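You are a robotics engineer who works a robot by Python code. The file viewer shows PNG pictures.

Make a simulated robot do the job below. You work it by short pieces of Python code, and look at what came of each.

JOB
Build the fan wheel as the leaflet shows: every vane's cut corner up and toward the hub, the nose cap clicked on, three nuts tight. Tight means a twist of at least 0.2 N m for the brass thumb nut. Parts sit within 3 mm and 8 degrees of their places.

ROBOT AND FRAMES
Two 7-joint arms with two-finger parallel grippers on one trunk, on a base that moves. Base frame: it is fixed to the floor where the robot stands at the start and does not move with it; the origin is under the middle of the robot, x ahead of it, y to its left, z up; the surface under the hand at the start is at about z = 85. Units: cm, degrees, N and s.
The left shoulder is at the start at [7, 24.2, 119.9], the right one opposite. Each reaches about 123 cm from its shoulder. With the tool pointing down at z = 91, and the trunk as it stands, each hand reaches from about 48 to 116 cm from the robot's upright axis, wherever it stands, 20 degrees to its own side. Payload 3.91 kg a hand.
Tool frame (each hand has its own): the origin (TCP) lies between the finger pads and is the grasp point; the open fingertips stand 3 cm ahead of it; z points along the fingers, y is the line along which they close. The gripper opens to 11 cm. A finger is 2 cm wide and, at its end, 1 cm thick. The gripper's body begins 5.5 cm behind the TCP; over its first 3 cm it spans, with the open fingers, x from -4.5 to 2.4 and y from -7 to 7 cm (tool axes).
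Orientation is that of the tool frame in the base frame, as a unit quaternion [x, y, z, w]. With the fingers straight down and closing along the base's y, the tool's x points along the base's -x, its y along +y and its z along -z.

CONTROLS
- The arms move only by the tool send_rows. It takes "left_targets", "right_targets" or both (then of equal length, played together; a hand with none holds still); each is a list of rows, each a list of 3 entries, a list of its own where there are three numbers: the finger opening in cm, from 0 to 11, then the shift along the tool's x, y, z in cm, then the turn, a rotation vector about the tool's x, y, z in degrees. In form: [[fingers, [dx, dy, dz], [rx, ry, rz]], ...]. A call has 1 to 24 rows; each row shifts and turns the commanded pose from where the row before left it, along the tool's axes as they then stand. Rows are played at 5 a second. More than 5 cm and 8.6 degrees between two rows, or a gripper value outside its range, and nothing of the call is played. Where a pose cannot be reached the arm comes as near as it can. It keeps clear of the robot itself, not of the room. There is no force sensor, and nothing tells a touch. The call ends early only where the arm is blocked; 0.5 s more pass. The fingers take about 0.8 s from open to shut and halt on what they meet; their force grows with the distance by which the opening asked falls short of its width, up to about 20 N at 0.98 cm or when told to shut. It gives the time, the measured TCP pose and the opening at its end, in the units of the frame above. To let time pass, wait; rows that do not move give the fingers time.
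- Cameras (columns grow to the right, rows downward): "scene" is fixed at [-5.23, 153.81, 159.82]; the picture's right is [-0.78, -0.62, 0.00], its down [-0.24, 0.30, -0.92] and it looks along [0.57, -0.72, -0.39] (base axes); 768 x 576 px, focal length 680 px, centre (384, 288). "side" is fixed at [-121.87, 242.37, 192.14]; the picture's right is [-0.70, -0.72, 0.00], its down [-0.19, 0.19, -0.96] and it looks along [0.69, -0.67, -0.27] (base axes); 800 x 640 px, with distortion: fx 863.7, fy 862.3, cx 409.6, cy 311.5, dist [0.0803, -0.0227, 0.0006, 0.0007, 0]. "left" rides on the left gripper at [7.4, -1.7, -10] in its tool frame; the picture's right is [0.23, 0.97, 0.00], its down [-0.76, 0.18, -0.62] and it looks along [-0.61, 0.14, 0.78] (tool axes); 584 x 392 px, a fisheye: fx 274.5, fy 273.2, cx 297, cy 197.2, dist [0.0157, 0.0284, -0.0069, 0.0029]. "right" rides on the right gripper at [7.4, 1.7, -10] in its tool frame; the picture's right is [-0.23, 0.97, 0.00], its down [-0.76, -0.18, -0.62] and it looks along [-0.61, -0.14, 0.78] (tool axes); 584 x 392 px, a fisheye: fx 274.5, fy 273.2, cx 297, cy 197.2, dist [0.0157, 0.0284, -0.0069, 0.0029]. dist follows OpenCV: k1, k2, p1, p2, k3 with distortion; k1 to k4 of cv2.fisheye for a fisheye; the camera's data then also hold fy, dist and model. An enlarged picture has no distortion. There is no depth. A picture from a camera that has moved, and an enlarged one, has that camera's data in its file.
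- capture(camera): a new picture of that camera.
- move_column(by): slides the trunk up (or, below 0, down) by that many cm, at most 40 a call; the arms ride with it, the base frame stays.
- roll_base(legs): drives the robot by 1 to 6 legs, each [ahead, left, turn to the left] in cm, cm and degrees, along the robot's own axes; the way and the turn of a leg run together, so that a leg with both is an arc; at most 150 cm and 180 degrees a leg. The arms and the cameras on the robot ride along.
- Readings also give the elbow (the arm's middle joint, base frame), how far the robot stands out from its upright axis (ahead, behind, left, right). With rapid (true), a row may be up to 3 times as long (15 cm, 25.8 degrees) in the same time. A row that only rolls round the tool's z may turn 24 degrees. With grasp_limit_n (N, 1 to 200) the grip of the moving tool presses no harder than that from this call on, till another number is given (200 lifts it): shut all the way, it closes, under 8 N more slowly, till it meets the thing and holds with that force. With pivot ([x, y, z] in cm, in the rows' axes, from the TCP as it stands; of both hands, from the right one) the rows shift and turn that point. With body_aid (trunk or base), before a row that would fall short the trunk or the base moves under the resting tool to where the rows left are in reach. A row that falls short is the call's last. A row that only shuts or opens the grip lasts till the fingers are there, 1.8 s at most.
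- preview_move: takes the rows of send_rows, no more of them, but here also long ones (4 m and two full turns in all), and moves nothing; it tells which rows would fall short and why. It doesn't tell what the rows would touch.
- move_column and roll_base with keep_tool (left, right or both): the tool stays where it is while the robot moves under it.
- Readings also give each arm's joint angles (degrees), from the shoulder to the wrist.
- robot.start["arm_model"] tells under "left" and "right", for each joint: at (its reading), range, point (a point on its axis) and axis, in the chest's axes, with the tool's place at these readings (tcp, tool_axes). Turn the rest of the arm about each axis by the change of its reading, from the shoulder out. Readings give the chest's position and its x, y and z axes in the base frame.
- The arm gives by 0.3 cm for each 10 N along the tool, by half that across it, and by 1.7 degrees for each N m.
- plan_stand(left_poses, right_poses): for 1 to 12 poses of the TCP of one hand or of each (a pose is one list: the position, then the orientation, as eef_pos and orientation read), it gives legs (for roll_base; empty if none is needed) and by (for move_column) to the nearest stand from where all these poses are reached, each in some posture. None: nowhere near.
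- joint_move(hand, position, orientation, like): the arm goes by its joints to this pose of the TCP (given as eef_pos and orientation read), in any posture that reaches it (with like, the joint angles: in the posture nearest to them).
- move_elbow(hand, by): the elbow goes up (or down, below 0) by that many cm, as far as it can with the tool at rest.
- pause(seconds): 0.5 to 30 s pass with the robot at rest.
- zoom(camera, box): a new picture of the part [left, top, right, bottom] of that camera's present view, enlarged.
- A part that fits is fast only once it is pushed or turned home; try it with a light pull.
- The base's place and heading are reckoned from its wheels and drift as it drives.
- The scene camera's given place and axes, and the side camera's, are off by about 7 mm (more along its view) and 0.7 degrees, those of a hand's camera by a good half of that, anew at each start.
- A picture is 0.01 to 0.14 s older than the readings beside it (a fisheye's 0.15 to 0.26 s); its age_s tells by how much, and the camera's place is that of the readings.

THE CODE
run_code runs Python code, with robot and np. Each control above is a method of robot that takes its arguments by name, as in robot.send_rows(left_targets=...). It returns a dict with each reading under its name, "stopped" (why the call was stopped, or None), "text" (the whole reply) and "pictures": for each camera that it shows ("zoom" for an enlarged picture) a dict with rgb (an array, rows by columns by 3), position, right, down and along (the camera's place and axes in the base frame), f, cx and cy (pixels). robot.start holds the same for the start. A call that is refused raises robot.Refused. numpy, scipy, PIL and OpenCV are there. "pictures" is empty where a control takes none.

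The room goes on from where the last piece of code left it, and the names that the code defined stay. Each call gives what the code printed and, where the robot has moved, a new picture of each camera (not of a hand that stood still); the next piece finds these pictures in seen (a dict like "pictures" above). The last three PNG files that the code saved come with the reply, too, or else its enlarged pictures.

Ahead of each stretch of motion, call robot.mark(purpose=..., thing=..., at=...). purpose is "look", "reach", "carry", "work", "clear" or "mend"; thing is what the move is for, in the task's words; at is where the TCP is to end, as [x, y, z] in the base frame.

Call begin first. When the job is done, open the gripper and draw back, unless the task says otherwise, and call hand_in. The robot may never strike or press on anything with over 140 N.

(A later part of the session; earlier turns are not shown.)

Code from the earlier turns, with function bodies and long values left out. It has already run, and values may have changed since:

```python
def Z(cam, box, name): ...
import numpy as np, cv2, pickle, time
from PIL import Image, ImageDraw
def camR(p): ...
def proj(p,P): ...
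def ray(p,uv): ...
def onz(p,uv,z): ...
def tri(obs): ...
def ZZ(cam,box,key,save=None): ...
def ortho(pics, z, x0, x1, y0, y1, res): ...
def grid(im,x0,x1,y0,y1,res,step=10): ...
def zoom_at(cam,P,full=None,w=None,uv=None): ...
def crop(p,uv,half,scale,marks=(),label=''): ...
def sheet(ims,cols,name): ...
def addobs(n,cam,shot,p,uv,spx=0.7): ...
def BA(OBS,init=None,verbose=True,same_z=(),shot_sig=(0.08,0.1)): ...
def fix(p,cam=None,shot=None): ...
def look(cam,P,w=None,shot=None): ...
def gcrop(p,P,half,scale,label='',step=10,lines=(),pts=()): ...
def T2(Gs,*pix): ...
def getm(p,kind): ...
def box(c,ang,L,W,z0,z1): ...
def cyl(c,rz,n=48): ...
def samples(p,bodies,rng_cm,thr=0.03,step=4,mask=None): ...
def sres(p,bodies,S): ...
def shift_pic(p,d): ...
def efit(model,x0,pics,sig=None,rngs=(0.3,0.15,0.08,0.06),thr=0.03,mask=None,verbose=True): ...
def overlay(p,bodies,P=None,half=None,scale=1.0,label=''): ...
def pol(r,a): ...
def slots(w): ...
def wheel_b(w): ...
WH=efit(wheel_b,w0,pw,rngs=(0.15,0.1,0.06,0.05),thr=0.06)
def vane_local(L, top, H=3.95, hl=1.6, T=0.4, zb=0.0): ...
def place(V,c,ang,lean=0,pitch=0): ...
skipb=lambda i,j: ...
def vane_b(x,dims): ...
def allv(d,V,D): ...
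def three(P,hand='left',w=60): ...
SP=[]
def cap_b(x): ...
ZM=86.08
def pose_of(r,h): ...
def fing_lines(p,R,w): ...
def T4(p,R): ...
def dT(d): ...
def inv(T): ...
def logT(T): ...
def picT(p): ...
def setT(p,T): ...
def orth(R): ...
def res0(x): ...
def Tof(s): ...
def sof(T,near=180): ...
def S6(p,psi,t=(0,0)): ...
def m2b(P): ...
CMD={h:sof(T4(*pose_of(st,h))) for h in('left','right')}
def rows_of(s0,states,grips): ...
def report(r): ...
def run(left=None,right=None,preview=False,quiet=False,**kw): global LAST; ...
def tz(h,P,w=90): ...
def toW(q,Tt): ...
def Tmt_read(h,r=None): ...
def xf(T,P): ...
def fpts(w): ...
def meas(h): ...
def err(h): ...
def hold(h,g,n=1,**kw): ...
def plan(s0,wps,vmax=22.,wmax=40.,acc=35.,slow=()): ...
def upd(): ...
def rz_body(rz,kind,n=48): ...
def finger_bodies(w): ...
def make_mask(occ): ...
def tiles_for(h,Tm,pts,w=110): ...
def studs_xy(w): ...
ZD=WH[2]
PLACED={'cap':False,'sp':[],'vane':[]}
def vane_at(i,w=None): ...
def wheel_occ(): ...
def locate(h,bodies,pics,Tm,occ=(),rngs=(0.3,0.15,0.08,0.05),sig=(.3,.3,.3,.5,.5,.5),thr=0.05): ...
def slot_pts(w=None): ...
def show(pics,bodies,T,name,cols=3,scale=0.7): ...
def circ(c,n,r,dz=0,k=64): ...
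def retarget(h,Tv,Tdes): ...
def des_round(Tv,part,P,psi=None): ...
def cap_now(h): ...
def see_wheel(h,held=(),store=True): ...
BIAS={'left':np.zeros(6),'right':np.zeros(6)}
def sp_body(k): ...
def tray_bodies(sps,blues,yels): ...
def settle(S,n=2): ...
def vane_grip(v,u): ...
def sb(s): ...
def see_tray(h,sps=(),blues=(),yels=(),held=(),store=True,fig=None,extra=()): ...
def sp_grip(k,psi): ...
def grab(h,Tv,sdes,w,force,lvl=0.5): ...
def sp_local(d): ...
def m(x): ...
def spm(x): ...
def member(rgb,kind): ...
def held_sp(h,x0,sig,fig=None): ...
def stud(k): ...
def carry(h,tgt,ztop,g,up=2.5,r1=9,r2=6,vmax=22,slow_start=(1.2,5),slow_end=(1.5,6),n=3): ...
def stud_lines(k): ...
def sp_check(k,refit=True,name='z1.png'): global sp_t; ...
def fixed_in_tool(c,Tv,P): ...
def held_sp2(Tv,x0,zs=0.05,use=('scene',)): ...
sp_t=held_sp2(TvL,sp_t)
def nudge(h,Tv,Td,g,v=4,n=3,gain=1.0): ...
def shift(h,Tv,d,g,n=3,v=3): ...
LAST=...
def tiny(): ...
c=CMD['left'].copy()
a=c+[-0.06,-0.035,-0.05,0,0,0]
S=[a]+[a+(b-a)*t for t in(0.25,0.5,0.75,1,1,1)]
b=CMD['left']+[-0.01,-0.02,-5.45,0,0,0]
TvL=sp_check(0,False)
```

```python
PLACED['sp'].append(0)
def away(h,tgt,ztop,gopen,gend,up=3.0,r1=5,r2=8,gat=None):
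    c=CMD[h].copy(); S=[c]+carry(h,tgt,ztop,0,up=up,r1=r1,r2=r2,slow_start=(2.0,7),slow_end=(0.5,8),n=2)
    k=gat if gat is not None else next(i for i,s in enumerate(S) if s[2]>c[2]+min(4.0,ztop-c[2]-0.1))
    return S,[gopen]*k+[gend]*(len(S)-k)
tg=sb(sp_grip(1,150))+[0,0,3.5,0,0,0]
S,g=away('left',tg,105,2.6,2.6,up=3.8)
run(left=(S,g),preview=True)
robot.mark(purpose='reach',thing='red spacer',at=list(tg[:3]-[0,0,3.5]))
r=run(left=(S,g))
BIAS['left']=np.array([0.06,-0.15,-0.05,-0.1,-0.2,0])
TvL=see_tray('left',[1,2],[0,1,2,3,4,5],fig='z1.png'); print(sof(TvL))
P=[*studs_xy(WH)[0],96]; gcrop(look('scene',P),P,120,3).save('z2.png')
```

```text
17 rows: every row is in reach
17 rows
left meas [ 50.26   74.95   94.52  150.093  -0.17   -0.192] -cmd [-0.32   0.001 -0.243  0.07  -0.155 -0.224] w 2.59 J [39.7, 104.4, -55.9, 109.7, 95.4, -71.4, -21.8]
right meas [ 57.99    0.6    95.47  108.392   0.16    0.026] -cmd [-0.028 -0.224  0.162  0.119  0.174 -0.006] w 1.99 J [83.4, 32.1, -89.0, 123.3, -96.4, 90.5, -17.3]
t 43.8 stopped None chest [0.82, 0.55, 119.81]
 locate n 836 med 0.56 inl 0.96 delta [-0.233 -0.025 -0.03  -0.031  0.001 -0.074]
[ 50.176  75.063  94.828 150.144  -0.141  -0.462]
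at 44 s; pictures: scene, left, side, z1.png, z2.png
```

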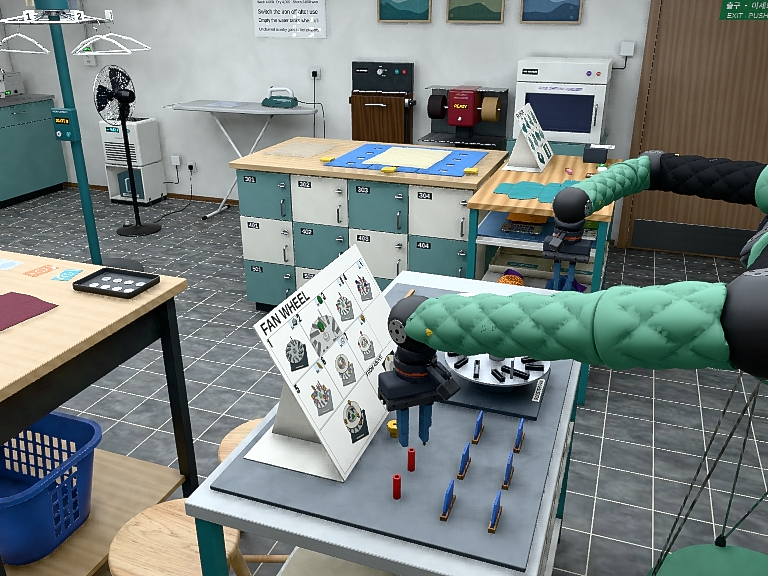

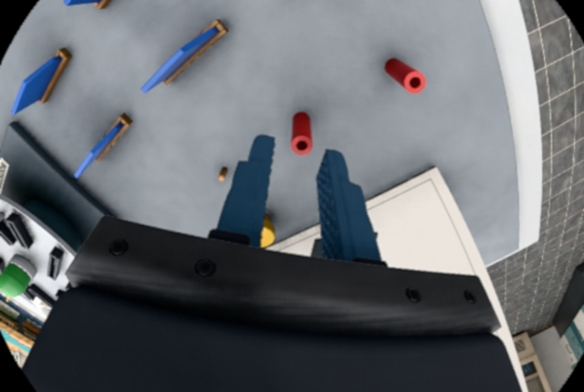

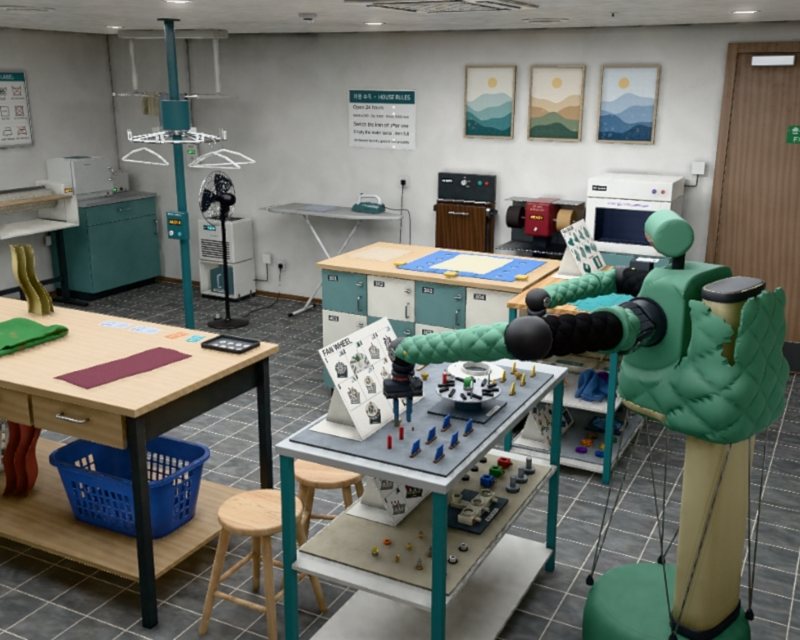

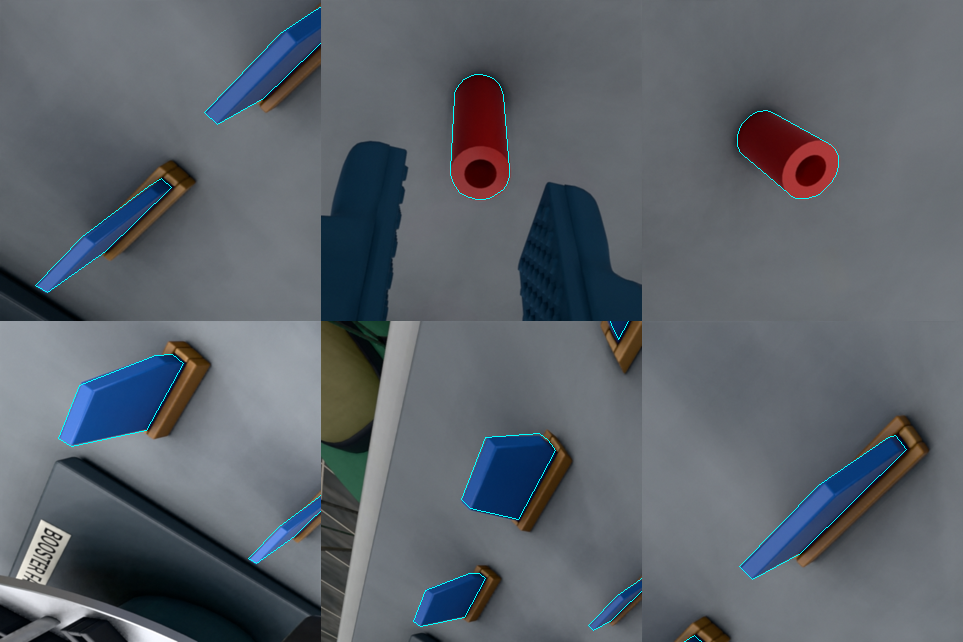

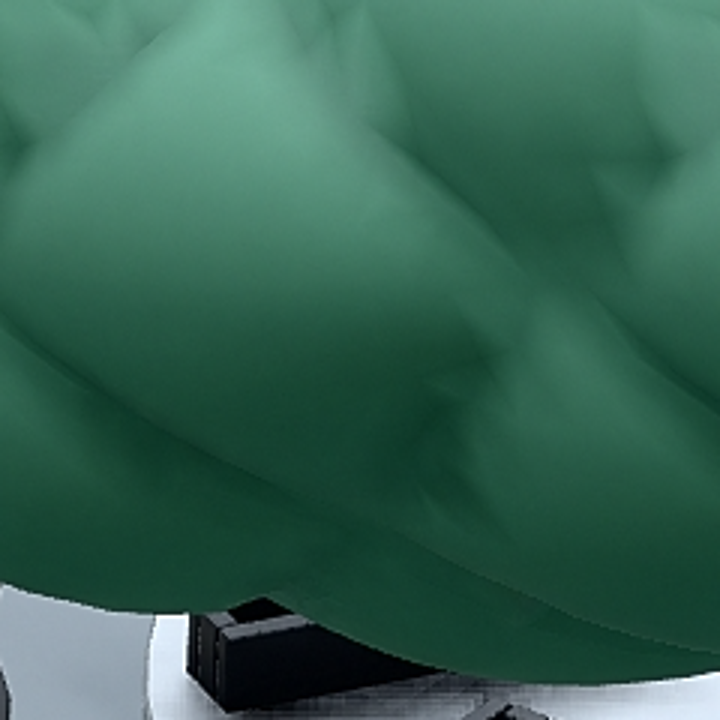

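```python
OFF={'left':np.array([-0.46,0.16,0.33,-0.05,-0.1,-0.42]),'right':np.array([-0.2,0.2,0.41,0.03,0.0,-0.2])}
OLOG=[]
def offs(h,Tv,tag=''):
    o=sof(Tv,CMD[h][3])-CMD[h]; OLOG.append((h,tag,CMD[h].copy(),o,LAST[h+'_joint angles'])); print(' off',tag,o); return o
def grab(h,Tv,sdes,w,force,mix=0.5):
    o=offs(h,Tv,'hover')*mix+OFF[h]*(1-mix); d=np.array(sdes,float); d[4:]=o[4:]+CMD[h][4:]
    tgt=d-o; c=CMD[h]; a=tgt.copy(); a[2]=c[2]-0.4*(c[2]-tgt[2]); print('corr',tgt-c)
    S=plan(c,[(a,1.2),(tgt,0)],vmax=8,acc=20)
    return run(**{h:(S+[tgt,tgt],[w]*(len(S)+1)+[0.0])},grasp_limit_n=force)
r=grab('left',TvL,sp_grip(1,150),2.6,10)
TvL=see_tray('left',[2],[0,1,2,3,4,5]); offs('left',TvL,'grip')
p0=xf(inv(TvL),[*SP[1][:2],ZM]); print(p0)
sp_t=held_sp('left',[*p0,0,0],[1,1,0.15,3,3],'z1.png'); print(sp_t)
assert 1.0<LAST['left_grip_width']<1.35
Td=des_round(TvL,sp_t,stud(2)+[0,0,0.5],145)
tgt=sof(Td,145)-OFF['left']; print(tgt)
S=carry('left',tgt,108.5,0.0,r1=12)
run(left=(S,0.0),preview=True)
```

```text
off hover [-0.404  0.114  0.065  0.122 -0.127 -0.494]
corr [ 0.288  0.215 -3.471 -0.058 -0.     0.   ]
7 rows
left meas [ 50.76   75.07   91.36  150.093  -0.472   0.008] -cmd [-0.108 -0.094  0.068  0.129 -0.458 -0.025] w 1.23 J [38.3, 102.7, -57.2, 108.4, 94.2, -69.3, -21.8]
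right meas [ 57.99    0.61   95.46  108.392   0.16    0.026] -cmd [-0.028 -0.214  0.152  0.119  0.174 -0.006] w 1.99 J [83.4, 32.1, -89.0, 123.3, -96.4, 90.5, -17.3]
t 46.7 stopped None chest [0.83, 0.56, 119.81]
 locate n 607 med 0.60 inl 0.90 delta [-0.12   0.031  0.083  0.06   0.287 -0.068]
 off grip [-0.259  0.124  0.263  0.174 -0.366 -0.001]
[ 0.171 -0.042  5.476]
n [158, 127] med|r| 0.49 inl 0.87
[ 0.171 -0.017  5.431  0.329  0.264]
[ 51.525  34.31  104.501 145.05    0.218   0.015]
21 rows: every row is in reach
at 47 s; pictures: scene, left, side, z1.png
```

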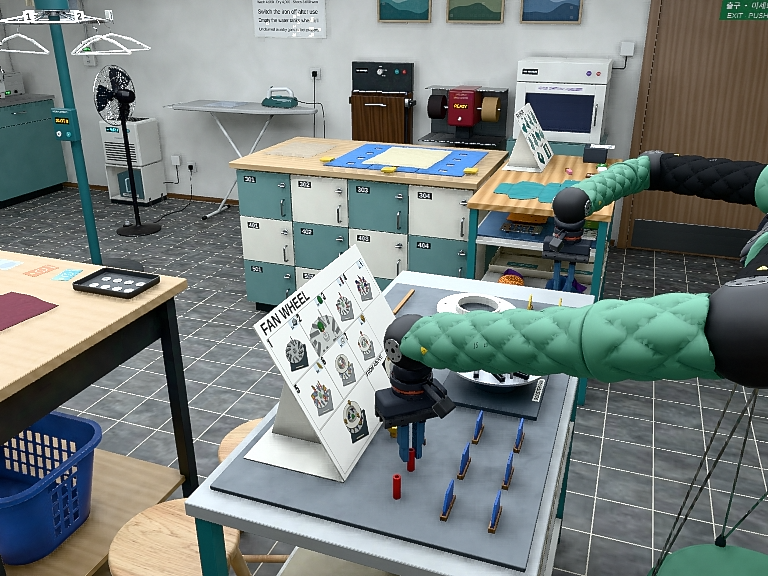

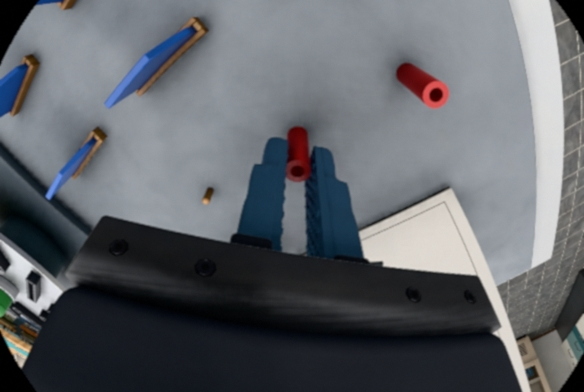

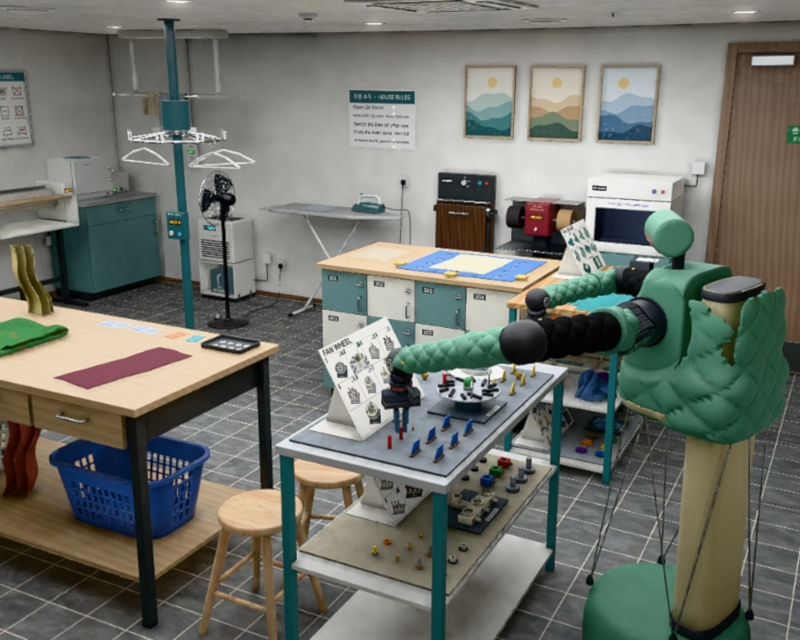

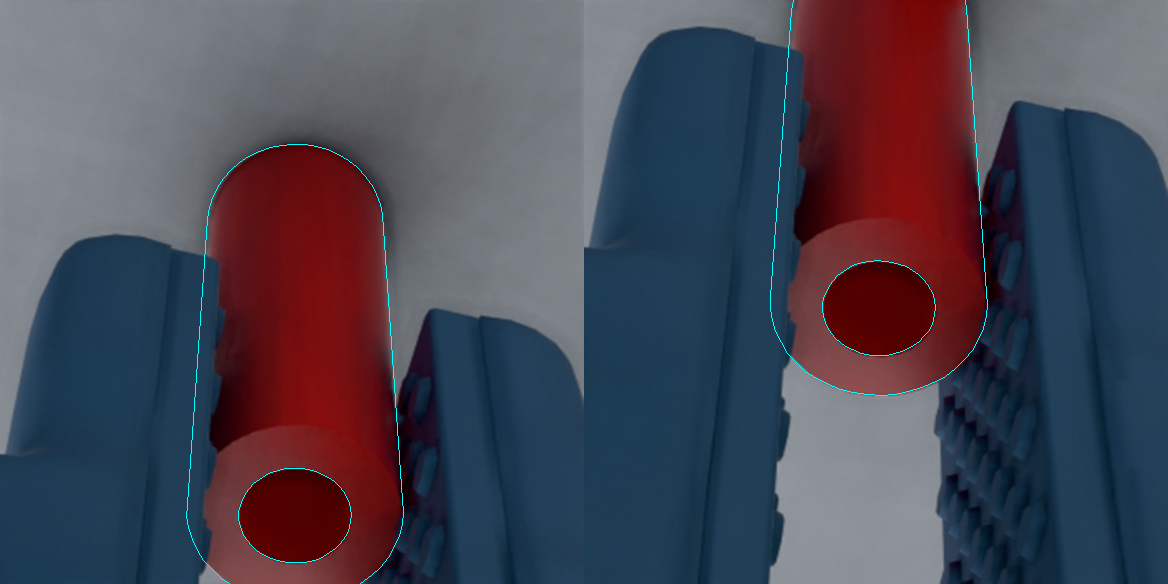

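```python
def report(r):
    for h in('left','right'):
        m=sof(T4(*pose_of(r,h)),CMD[h][3])
        if h==ACT[0] or ACT[0] is None: print(h,'meas',m,'-cmd',m-CMD[h],'w',r[h+'_grip_width'],'J',r[h+'_joint angles'],'elbow',r[h+'_elbow'])
    print('t',r['t'],'stopped',r['stopped'],'chest',r['chest position'])
ACT=['left']
robot.mark(purpose='carry',thing='red spacer',at=list(tgt[:3]-[0,0,6.3]))
r=run(left=(S,0.0))
TvL=sp_check(2,False); o1=offs('left',TvL,'B hover')
print(held_sp('left',sp_t,[1,1,0.15,3,3]))
```

```text
21 rows
left meas [ 50.96   34.25  104.67  144.978  -0.138  -0.437] -cmd [-0.565 -0.06   0.169 -0.072 -0.356 -0.452] w 1.23 J [55.8, 72.1, -45.7, 138.2, 90.9, -104.5, 27.2] elbow [24.15, 74.81, 111.15]
t 51.0 stopped None chest [0.89, 0.23, 119.75]
 locate n 2875 med 0.22 inl 1.00 delta [-0.255  0.092  0.058  0.004  0.064 -0.076]
tool [ 50.919  34.438 104.881 145.031  -0.124  -0.635] bottom-stud [-0.124 -0.055  0.549]
 off B hover [-0.606  0.128  0.38  -0.019 -0.342 -0.651]
n [133, 123] med|r| 0.33 inl 0.93
[ 0.176 -0.036  5.414  0.56   0.246]
at 51 s; pictures: scene, left, side, z1.png
```

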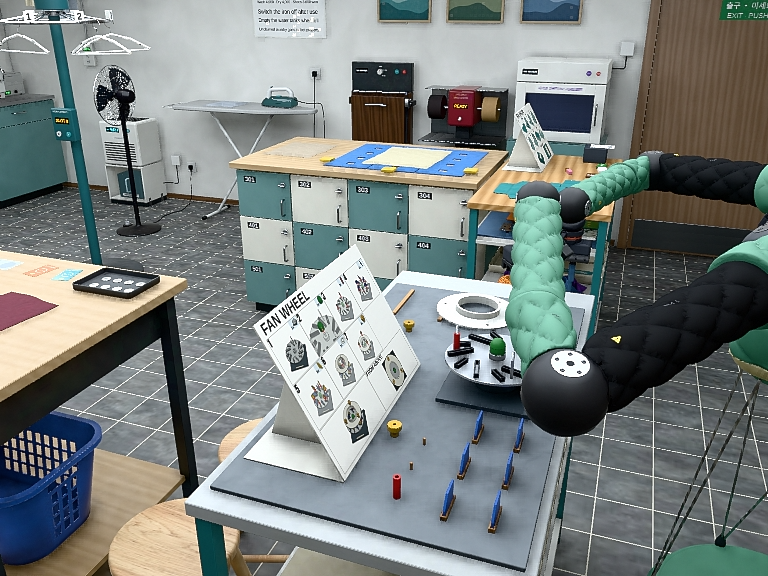

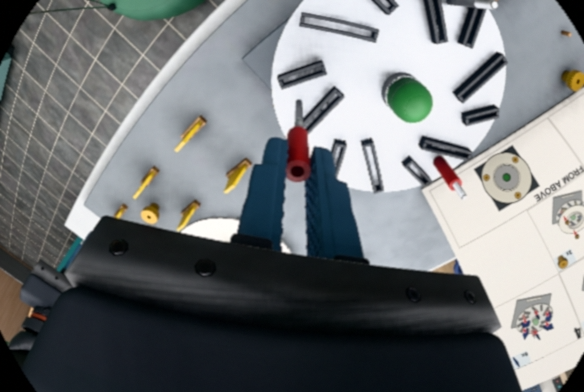

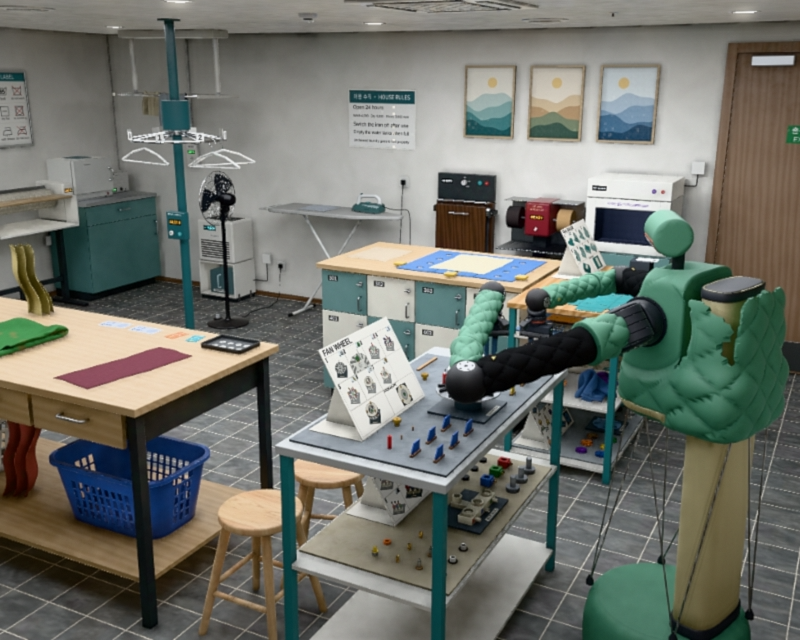

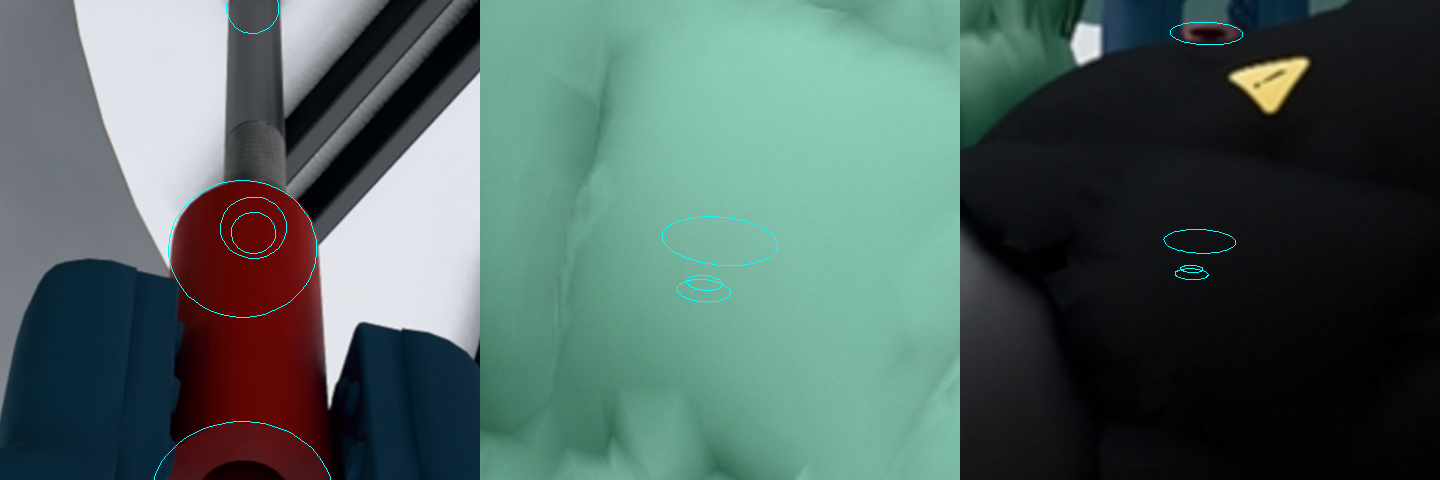

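```python
sp_t=np.array([0.176,-0.03,5.42,0.45,0.25])
def start_on(h,d,gap,depth,g,step=0.125,dt=(0,0,0)):
    c=CMD[h].copy(); a=c+[d[0],d[1],-max(gap-0.15,0),*dt]; b=c+[d[0],d[1],-(gap+depth),*dt]
    S=plan(c,[(a,0)],vmax=3,wmax=8,acc=10); n=max(2,int(round((a[2]-b[2])/step)))
    S+=[a+(b-a)*(i+1)/n for i in range(n)]
    return run(**{h:(settle(S,2),g)})
robot.mark(purpose='work',thing='red spacer',at=list(CMD['left'][:3]-[0,0,6.35]))
r=start_on('left',(0.11,0.055),0.55,0.38,0.0,dt=(0,0.2,0.1))
TvL=sp_check(2,False); o1=offs('left',TvL,'B in')
print(held_sp('left',sp_t,[1,1,0.15,3,3]))
```

```text
8 rows
left meas [ 51.3    34.41  104.02  145.087   0.294  -0.212] -cmd [-0.335  0.045  0.449  0.037 -0.124 -0.328] w 1.24 J [55.2, 72.2, -46.1, 137.8, 90.1, -104.3, 26.6] elbow [24.18, 74.7, 111.09]
t 52.7 stopped None chest [0.84, 0.19, 119.76]
 locate n 2515 med 0.21 inl 1.00 delta [-0.073  0.11   0.022  0.095 -0.027 -0.008]
tool [ 51.121  34.718 104.265 145.072   0.182  -0.433] bottom-stud [ 0.047  0.246 -0.056]
 off B in [-0.514  0.352  0.694  0.022 -0.236 -0.549]
n [149, 130] med|r| 0.45 inl 0.87
[ 0.075 -0.031  5.395  0.597 -1.105]
at 53 s; pictures: scene, left, side, z1.png
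```

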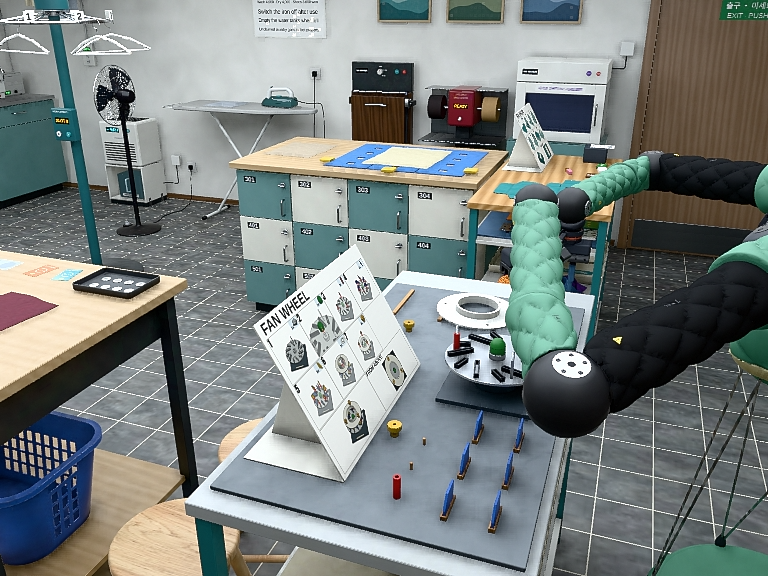

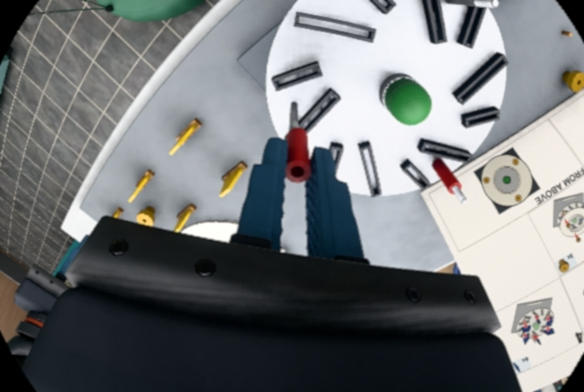

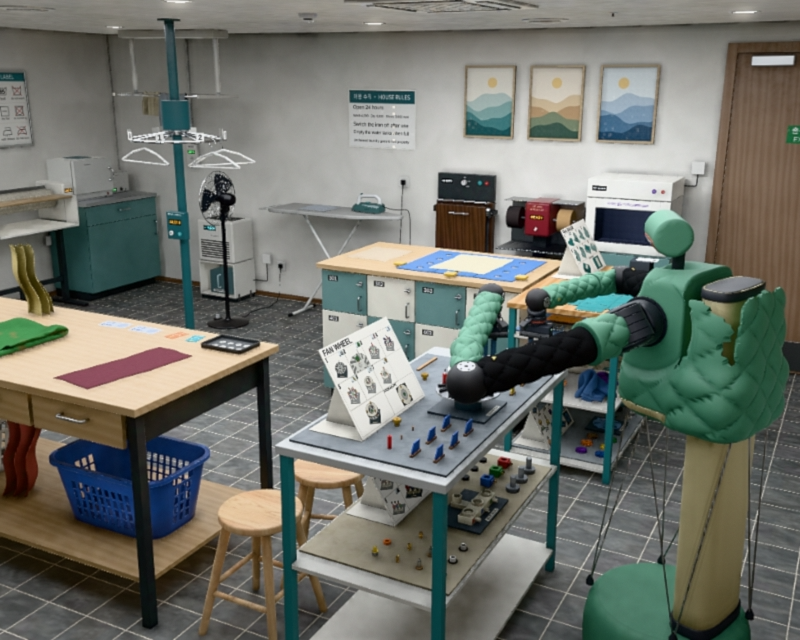

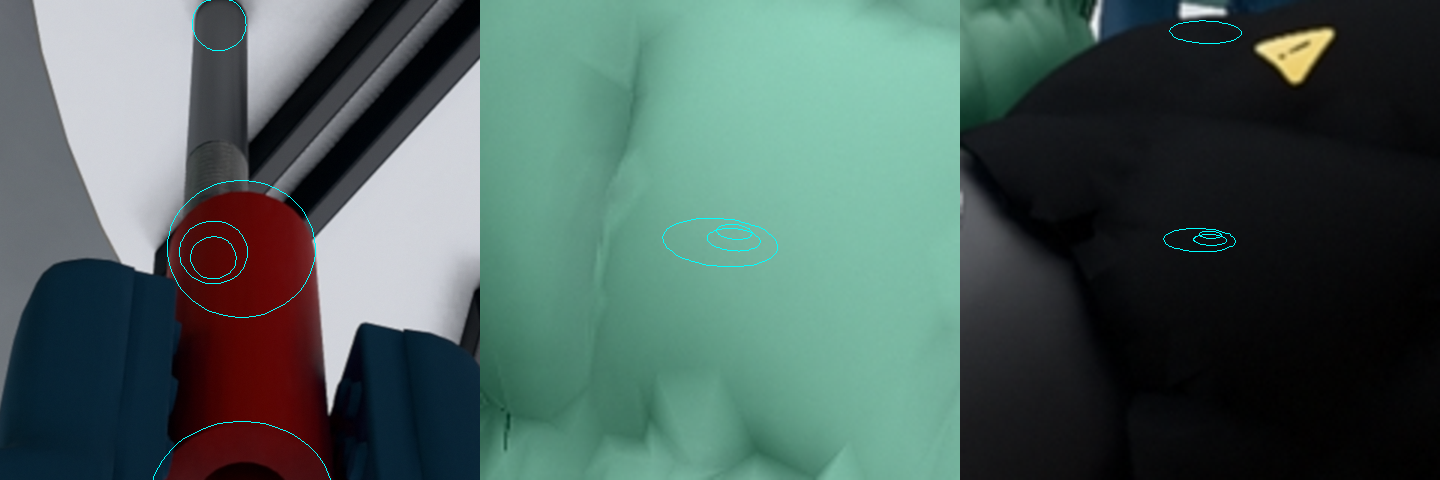

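```python
sp_t=np.array([0.075,-0.031,5.395,0.597,-1.105])
c=CMD['left'].copy(); a=c+[-0.03,-0.04,0.2,0,0,0]; b=c+[-0.07,-0.14,0.2,0,0,0]
r=run(left=([a,(a+b)/2,b,b,b,b],0.0))
def sp_state(k,tag=''):
    global sp_t
    Tv=see_wheel('left',[spm(sp_t)[0][0]]); sp_t=held_sp('left',sp_t,[1,1,0.05,3,3]); offs('left',Tv,tag)
    print('in hand',sp_t,'bottom-stud',xf(Tv,sp_t[:3])-stud(k)); return Tv
TvL=sp_state(2); tiny()
```

```text
6 rows
left meas [ 51.26   34.24  104.08  145.087   0.219  -0.069] -cmd [-0.305  0.015  0.309  0.037 -0.199 -0.184] w 1.23 J [55.3, 71.9, -46.2, 137.8, 90.2, -104.6, 26.9] elbow [24.42, 75.03, 110.94]
t 54.0 stopped None chest [0.89, 0.23, 119.75]
 locate n 2529 med 0.19 inl 1.00 delta [-0.113  0.176  0.079 -0.024  0.13   0.013]
n [138, 128] med|r| 0.41 inl 0.92
 off  [-0.413  0.354  0.498  0.002 -0.123 -0.345]
in hand [ 0.075 -0.037  5.38   0.649 -1.208] bottom-stud [ 0.138  0.054 -0.012]
at 54 s; pictures: scene, side, z1.png
```

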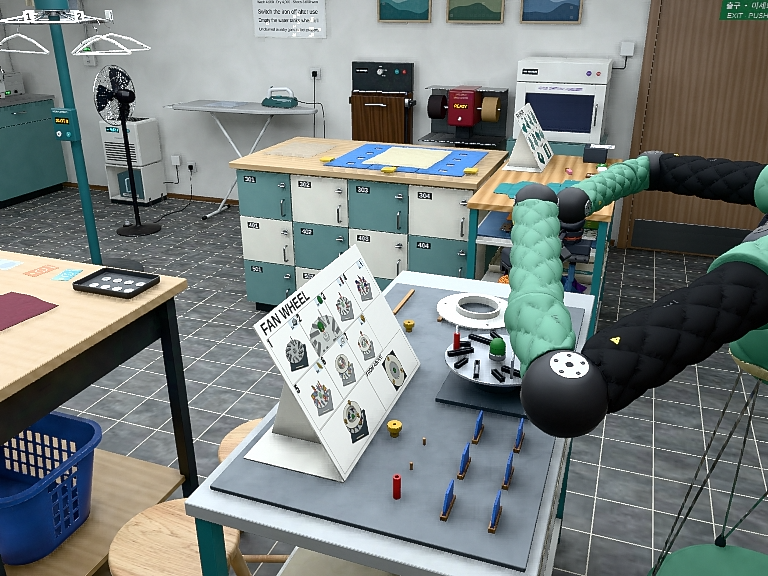

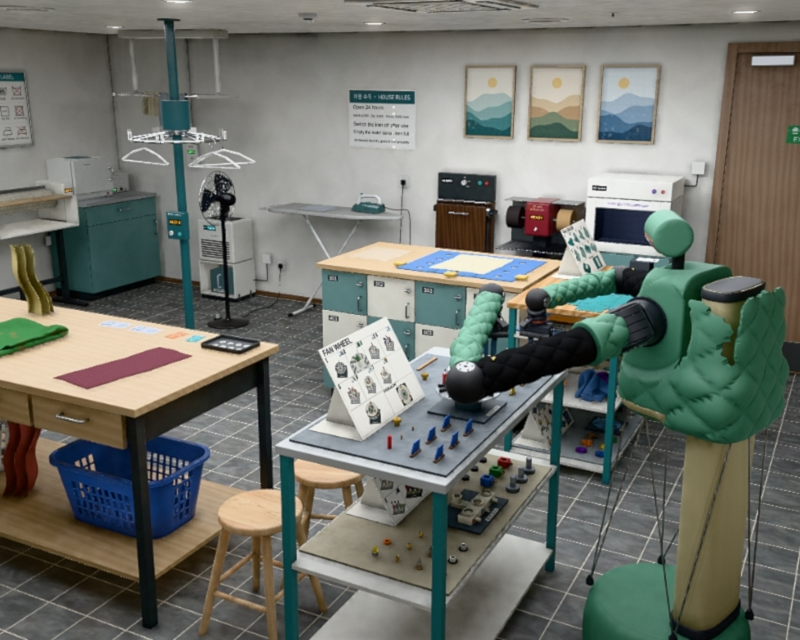

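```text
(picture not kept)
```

```python
c=CMD['left'].copy(); b=c+[-0.14,-0.055,-0.03,0,0,0]
r=run(left=([c+(b-c)*t for t in(0.33,0.66,1,1,1,1)],0.0))
TvL=sp_state(2); tiny()
```

```text
6 rows
left meas [ 51.2    34.14  103.91  145.087   0.219  -0.069] -cmd [-0.225 -0.03   0.169  0.037 -0.199 -0.184] w 1.23 J [55.3, 71.9, -46.2, 138.1, 90.1, -104.7, 27.2] elbow [24.53, 74.61, 110.91]
t 55.3 stopped None chest [0.9, 0.25, 119.75]
 locate n 2913 med 0.22 inl 1.00 delta [-0.015  0.054  0.027 -0.087  0.102 -0.005]
n [135, 122] med|r| 0.44 inl 0.90
 off  [-0.484  0.265  0.408  0.019 -0.088 -0.404]
in hand [ 0.086 -0.032  5.368  0.539 -1.179] bottom-stud [-0.073 -0.077 -0.119]
at 55 s; pictures: scene, side, z1.png
```

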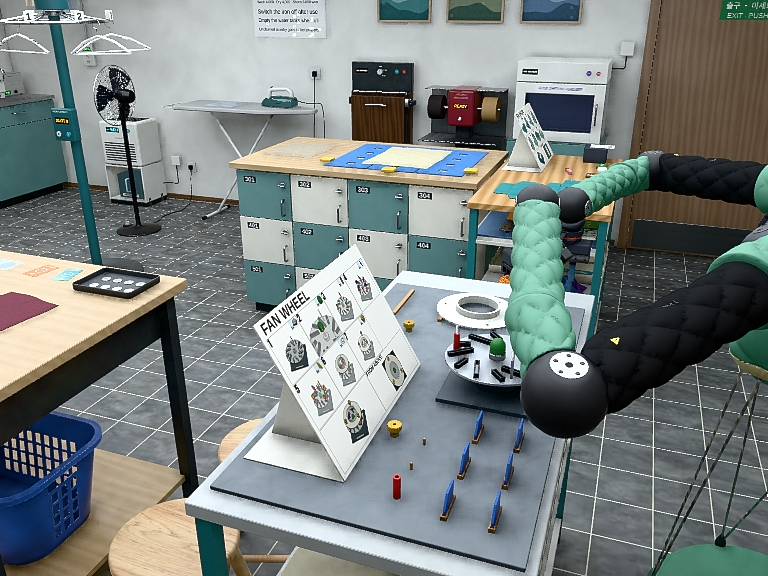

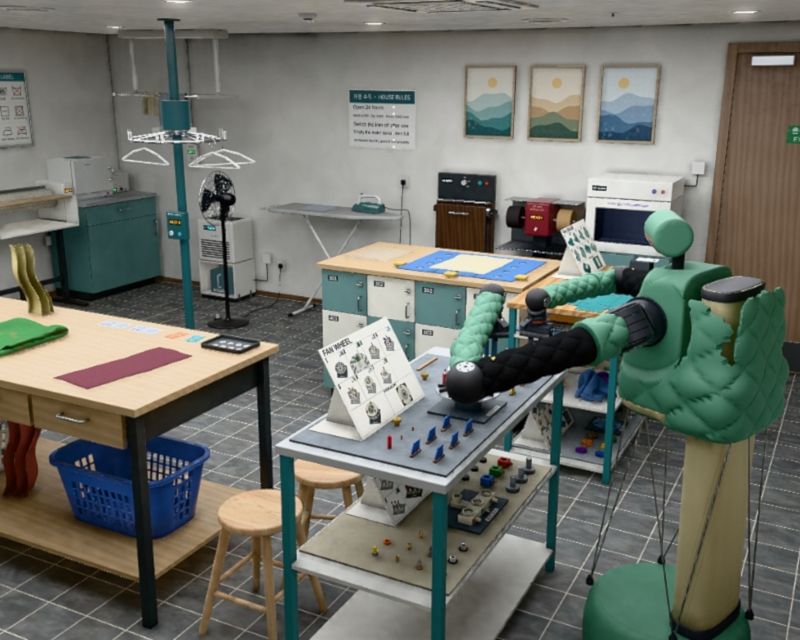

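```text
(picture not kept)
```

```python
c=CMD['left'].copy(); a=c+[0.06,0.05,-0.15,0,0,0]; b=c+[0.10,0.04,-0.8,0,0,0]
r=run(left=([a]+[a+(b-a)*t for t in(0.25,0.5,0.75,1,1,1)],0.0))
TvL=sp_state(2)
d=xf(TvL,sp_t[:3])-stud(2)
if d[2]<-0.7:
    b=CMD['left']+[0.02,-0.02,-(xf(TvL,sp_t[:3])[2]-ZD),0,0,0]
    r=run(left=(settle(plan(CMD['left'],[(b,0)],vmax=4,acc=10),2),0.0))
    TvL=see_wheel('left',[spm(sp_t)[0][0]]); offs('left',TvL); print('above disc',xf(TvL,sp_t[:3])[2]-ZD)
q=tz('left',[0,0,3.5],110); gcrop(q,[0,0,3.5],290,1,lines=[xf(inv(TvL),circ([*studs_xy(WH)[2],z],[0,0,1],0.65)) for z in(ZD,ZD+3.98)]).save('z1.png')
```

```text
7 rows
left meas [ 51.09   34.4   103.08  145.087   0.      0.   ] -cmd [-0.435  0.19   0.139  0.037 -0.418 -0.115] w 1.23 J [54.4, 72.3, -46.5, 138.0, 89.4, -103.7, 26.6] elbow [24.13, 75.03, 110.98]
t 56.8 stopped None chest [0.89, 0.21, 119.75]
 locate n 2840 med 0.22 inl 1.00 delta [-0.244  0.084 -0.052 -0.105  0.036  0.011]
n [143, 120] med|r| 0.45 inl 0.83
 off  [-0.489  0.379  0.459  0.004 -0.329 -0.399]
in hand [ 0.085 -0.028  5.365  0.434 -1.216] bottom-stud [ 0.023  0.058 -0.865]
10 rows
left meas [ 51.38   34.15   98.17  145.087   0.144   0.075] -cmd [-0.165 -0.04   0.184  0.037 -0.274 -0.04 ] w 1.23 J [50.1, 72.4, -49.0, 137.8, 83.7, -100.0, 25.7] elbow [22.94, 74.86, 109.78]
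t 58.9 stopped None chest [0.81, 0.23, 119.68]
 locate n 2328 med 0.29 inl 0.99 delta [ 0.014  0.076 -0.006 -0.093  0.093 -0.015]
 off  [-0.432  0.29   0.457  0.029 -0.163 -0.271]
above disc -0.001237908018609346
at 59 s; pictures: scene, left, side, z1.png
```

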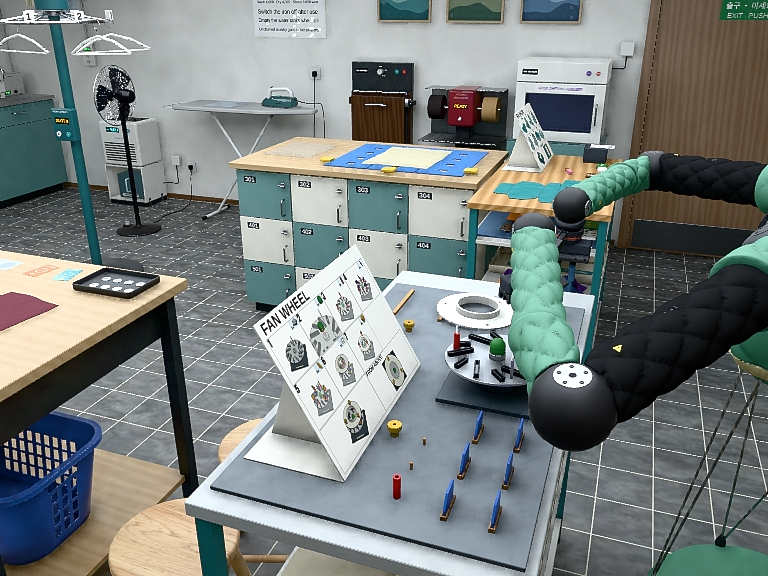

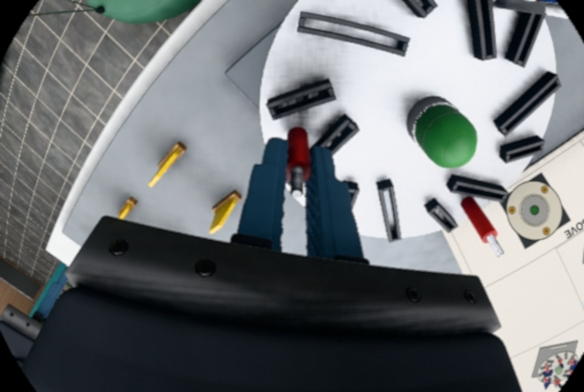

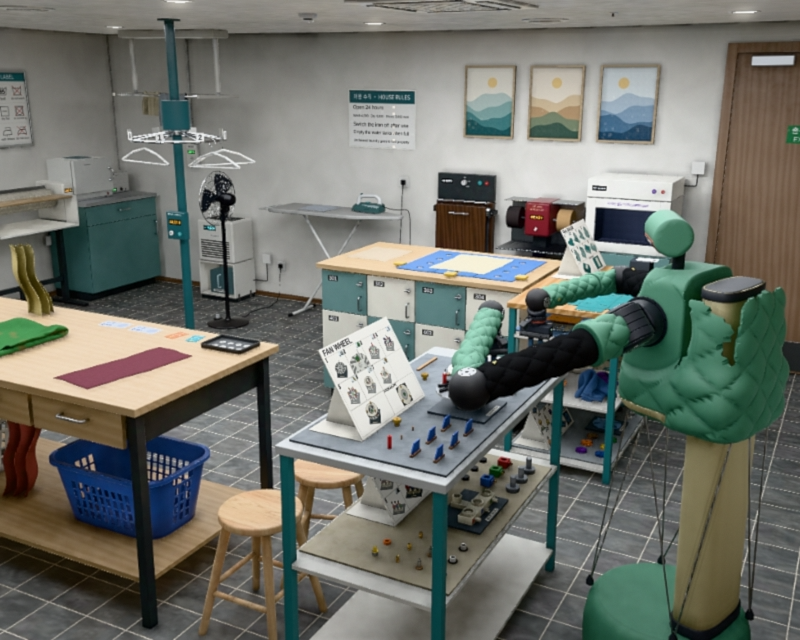

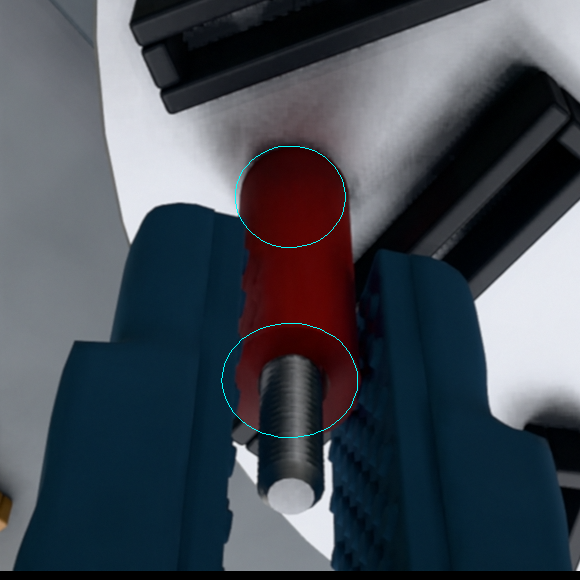

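```python
PLACED['sp'].append(2)
OFFT=np.array([-0.33,0.12,0.3,0.05,-0.15,-0.35])   # left, at the trays
tg=sp_grip(2,130)-OFFT+[0,0,3.5,0,0,0]
S,g=away('left',tg,105,2.6,2.6,up=3.8)
run(left=(S,g),preview=True)
robot.mark(purpose='reach',thing='red spacer',at=list(tg[:3]-[0,0,3.5]))
r=run(left=(S,g))
for i in range(3):
    if i: LAST=robot.pause(seconds=0.5); report(LAST)
    TvL=see_tray('left',[2],[0,1,2,3,4,5]); offs('left',TvL,'S3 hover')
tiny()
```

```text
21 rows: every row is in reach
21 rows
left meas [ 48.32   81.94   94.58  129.842  -0.208   0.097] -cmd [-0.119 -0.364 -0.11  -0.108 -0.358 -0.253] w 2.64 J [46.3, 105.6, -63.1, 103.2, 97.2, -72.2, -50.9] elbow [-0.06, 77.35, 128.93]
t 63.8 stopped None chest [0.67, 0.61, 119.79]
 locate n 619 med 0.36 inl 0.95 delta [ 0.059  0.131 -0.116 -0.02  -0.016 -0.23 ]
 off S3 hover [-0.352  0.068  0.283  0.099 -0.432 -0.515]
left meas [ 48.33   81.94   94.56  129.842  -0.208   0.097] -cmd [-0.109 -0.364 -0.13  -0.108 -0.358 -0.253] w 2.64 J [46.3, 105.6, -63.1, 103.2, 97.2, -72.2, -50.8] elbow [-0.06, 77.35, 128.93]
t 64.3 stopped None chest [0.68, 0.62, 119.79]
 locate n 628 med 0.37 inl 0.95 delta [-0.027  0.097 -0.086 -0.03  -0.022 -0.218]
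 off S3 hover [-0.313 -0.02   0.234  0.087 -0.431 -0.527]
left meas [ 48.33   81.95   94.57  129.842  -0.208   0.097] -cmd [-0.109 -0.354 -0.12  -0.108 -0.358 -0.253] w 2.64 J [46.3, 105.6, -63.1, 103.2, 97.2, -72.2, -50.8] elbow [-0.06, 77.35, 128.93]
t 64.8 stopped None chest [0.68, 0.62, 119.79]
 locate n 626 med 0.38 inl 0.95 delta [-0.031  0.086 -0.089 -0.035 -0.02  -0.225]
 off S3 hover [-0.319 -0.021  0.246  0.095 -0.425 -0.53 ]
at 65 s; pictures: scene, left, side, z1.png
```

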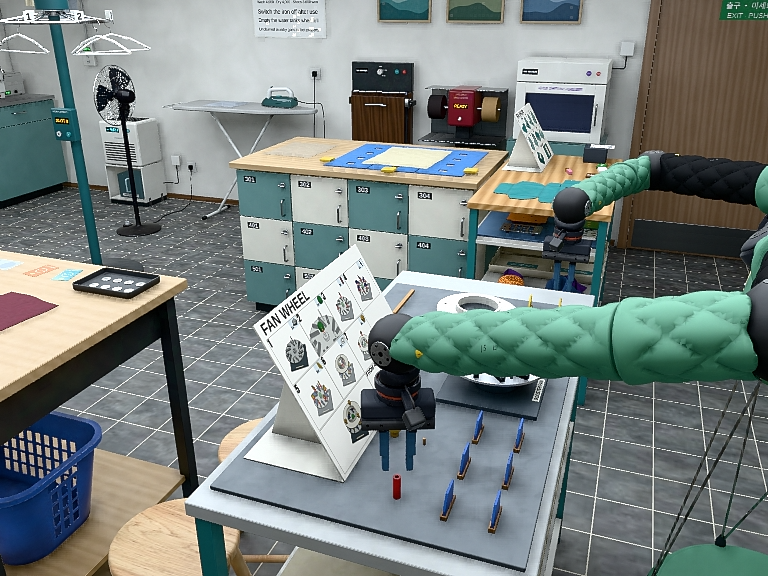

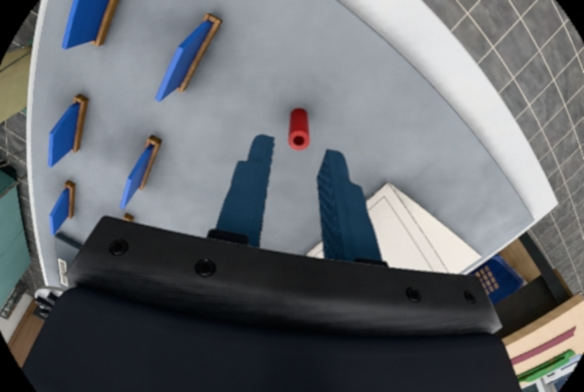

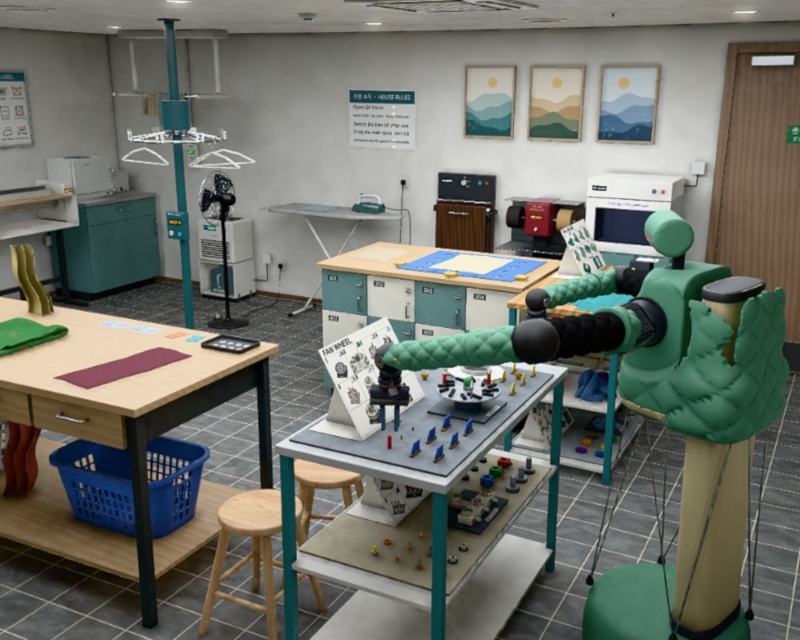

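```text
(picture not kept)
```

```python
def grab(h,Tv,sdes,w,force,prior,mix=0.6):
    o=offs(h,Tv,'hover')*mix+prior*(1-mix); d=np.array(sdes,float); d[4:]=o[4:]+CMD[h][4:]
    tgt=d-o; c=CMD[h]; a=tgt.copy(); a[2]=c[2]-0.4*(c[2]-tgt[2]); print('corr',tgt-c)
    S=plan(c,[(a,1.2),(tgt,0)],vmax=8,acc=20)
    return run(**{h:(S+[tgt,tgt],[w]*(len(S)+1)+[0.0])},grasp_limit_n=force)
r=grab('left',TvL,sp_grip(2,130),2.6,10,OFFT)
TvL=see_tray('left',[],[0,1,2,3,4,5]); offs('left',TvL,'grip')
p0=xf(inv(TvL),[*SP[2][:2],ZM]); print(p0)
sp_t=held_sp('left',[*p0,0,0],[1,1,0.15,3,3]); print(sp_t)
assert 1.0<LAST['left_grip_width']<1.35 and abs(sp_t[0])<0.5
OFF['left']=np.array([-0.47,0.25,0.41,0.0,-0.2,-0.4])
Td=des_round(TvL,sp_t,stud(1)+[0,0,0.45],120)
tgt=sof(Td,120)-OFF['left']; print(tgt)
S=carry('left',tgt,108.5,0.0,r1=12,slow_end=(2.0,4),n=4)
r=run(left=(S,0.0),preview=True)
assert 'every row' in r['text']
robot.mark(purpose='carry',thing='red spacer',at=list(tgt[:3]-[0,0,6.3]))
r=run(left=(S,0.0))
for i in range(4):
    if i: LAST=robot.pause(seconds=0.5); report(LAST)
    TvL=sp_state(1,'C hover')
tiny()
```

```text
off hover [-0.319 -0.021  0.246  0.095 -0.425 -0.53 ]
corr [-0.007  0.084 -3.468 -0.027  0.     0.   ]
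7 rows
left meas [ 48.28   82.29   91.17  129.842  -0.159   0.201] -cmd [-0.152 -0.098 -0.052 -0.081 -0.309 -0.149] w 1.16 J [44.9, 104.6, -65.2, 102.4, 96.4, -68.8, -51.0] elbow [0.7, 77.62, 128.59]
t 67.5 stopped None chest [0.68, 0.62, 119.79]
 locate n 511 med 0.28 inl 0.96 delta [-0.038 -0.053 -0.086 -0.324 -0.114 -0.167]
 off grip [-0.463  0.142  0.312  0.064 -0.263 -0.708]
[-0.14   0.019  5.455]
n [105, 115] med|r| 0.41 inl 0.89
[-0.074 -0.01   5.255  0.148  0.065]
[ 46.781  48.368 104.195 120.      0.218   0.239]
21 rows: every row is in reach
21 rows
left meas [ 46.39   48.36  104.2   120.098  -0.042   0.157] -cmd [-0.391 -0.008  0.005  0.098 -0.26  -0.083] w 1.16 J [48.2, 97.0, -45.2, 136.6, 95.2, -88.7, -18.5] elbow [5.93, 77.97, 124.56]
t 72.2 stopped None chest [0.87, 0.27, 119.68]
 locate n 1553 med 0.16 inl 1.00 delta [-0.088  0.219  0.057 -0.057  0.067 -0.035]
n [103, 114] med|r| 0.58 inl 0.84
 off C hover [-0.479  0.352  0.216  0.11  -0.282 -0.317]
in hand [-0.07  -0.009  5.222  0.089 -0.181] bottom-stud [-0.017  0.099  0.289]
left meas [ 46.45   48.4   104.06  120.098  -0.042   0.157] -cmd [-0.331  0.032 -0.135  0.098 -0.26  -0.083] w 1.16 J [48.1, 97.1, -45.2, 136.5, 95.3, -88.6, -18.6] elbow [5.54, 78.22, 124.69]
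t 72.7 stopped None chest [0.87, 0.27, 119.68]
 locate n 1598 med 0.19 inl 1.00 delta [-0.072  0.139 -0.139  0.117  0.039 -0.02 ]
n [103, 116] med|r| 0.58 inl 0.84
 off C hover [-0.496  0.366  0.272  0.095 -0.393 -0.181]
in hand [-0.068 -0.01   5.216  0.092 -0.209] bottom-stud [-0.049  0.104  0.351]
left meas [ 46.43   48.4   104.09  120.098  -0.042   0.157] -cmd [-0.351  0.032 -0.105  0.098 -0.26  -0.083] w 1.16 J [48.1, 97.2, -45.2, 136.6, 95.3, -88.6, -18.6] elbow [5.54, 78.22, 124.69]
t 73.2 stopped None chest [0.87, 0.27, 119.68]
 locate n 1515 med 0.18 inl 1.00 delta [-0.076  0.123 -0.054 -0.04   0.056 -0.011]
n [103, 115] med|r| 0.58 inl 0.85
 off C hover [-0.528  0.354  0.217  0.087 -0.3   -0.308]
in hand [-0.068 -0.01   5.217  0.093 -0.212] bottom-stud [-0.069  0.1    0.295]
left meas [ 46.41   48.4   104.05  120.098  -0.042   0.157] -cmd [-0.371  0.032 -0.145  0.098 -0.26  -0.083] w 1.16 J [48.1, 97.2, -45.2, 136.6, 95.2, -88.5, -18.6] elbow [5.34, 77.99, 124.48]
t 73.7 stopped None chest [0.87, 0.27, 119.68]
 locate n 1519 med 0.16 inl 1.00 delta [-0.068  0.17  -0.144  0.112  0.024 -0.012]
n [103, 114] med|r| 0.58 inl 0.85
 off C hover [-0.511  0.385  0.268  0.088 -0.404 -0.193]
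in hand [-0.068 -0.01   5.217  0.089 -0.204] bottom-stud [-0.062  0.122  0.346]
at 74 s; pictures: scene, left, side, z1.png
```

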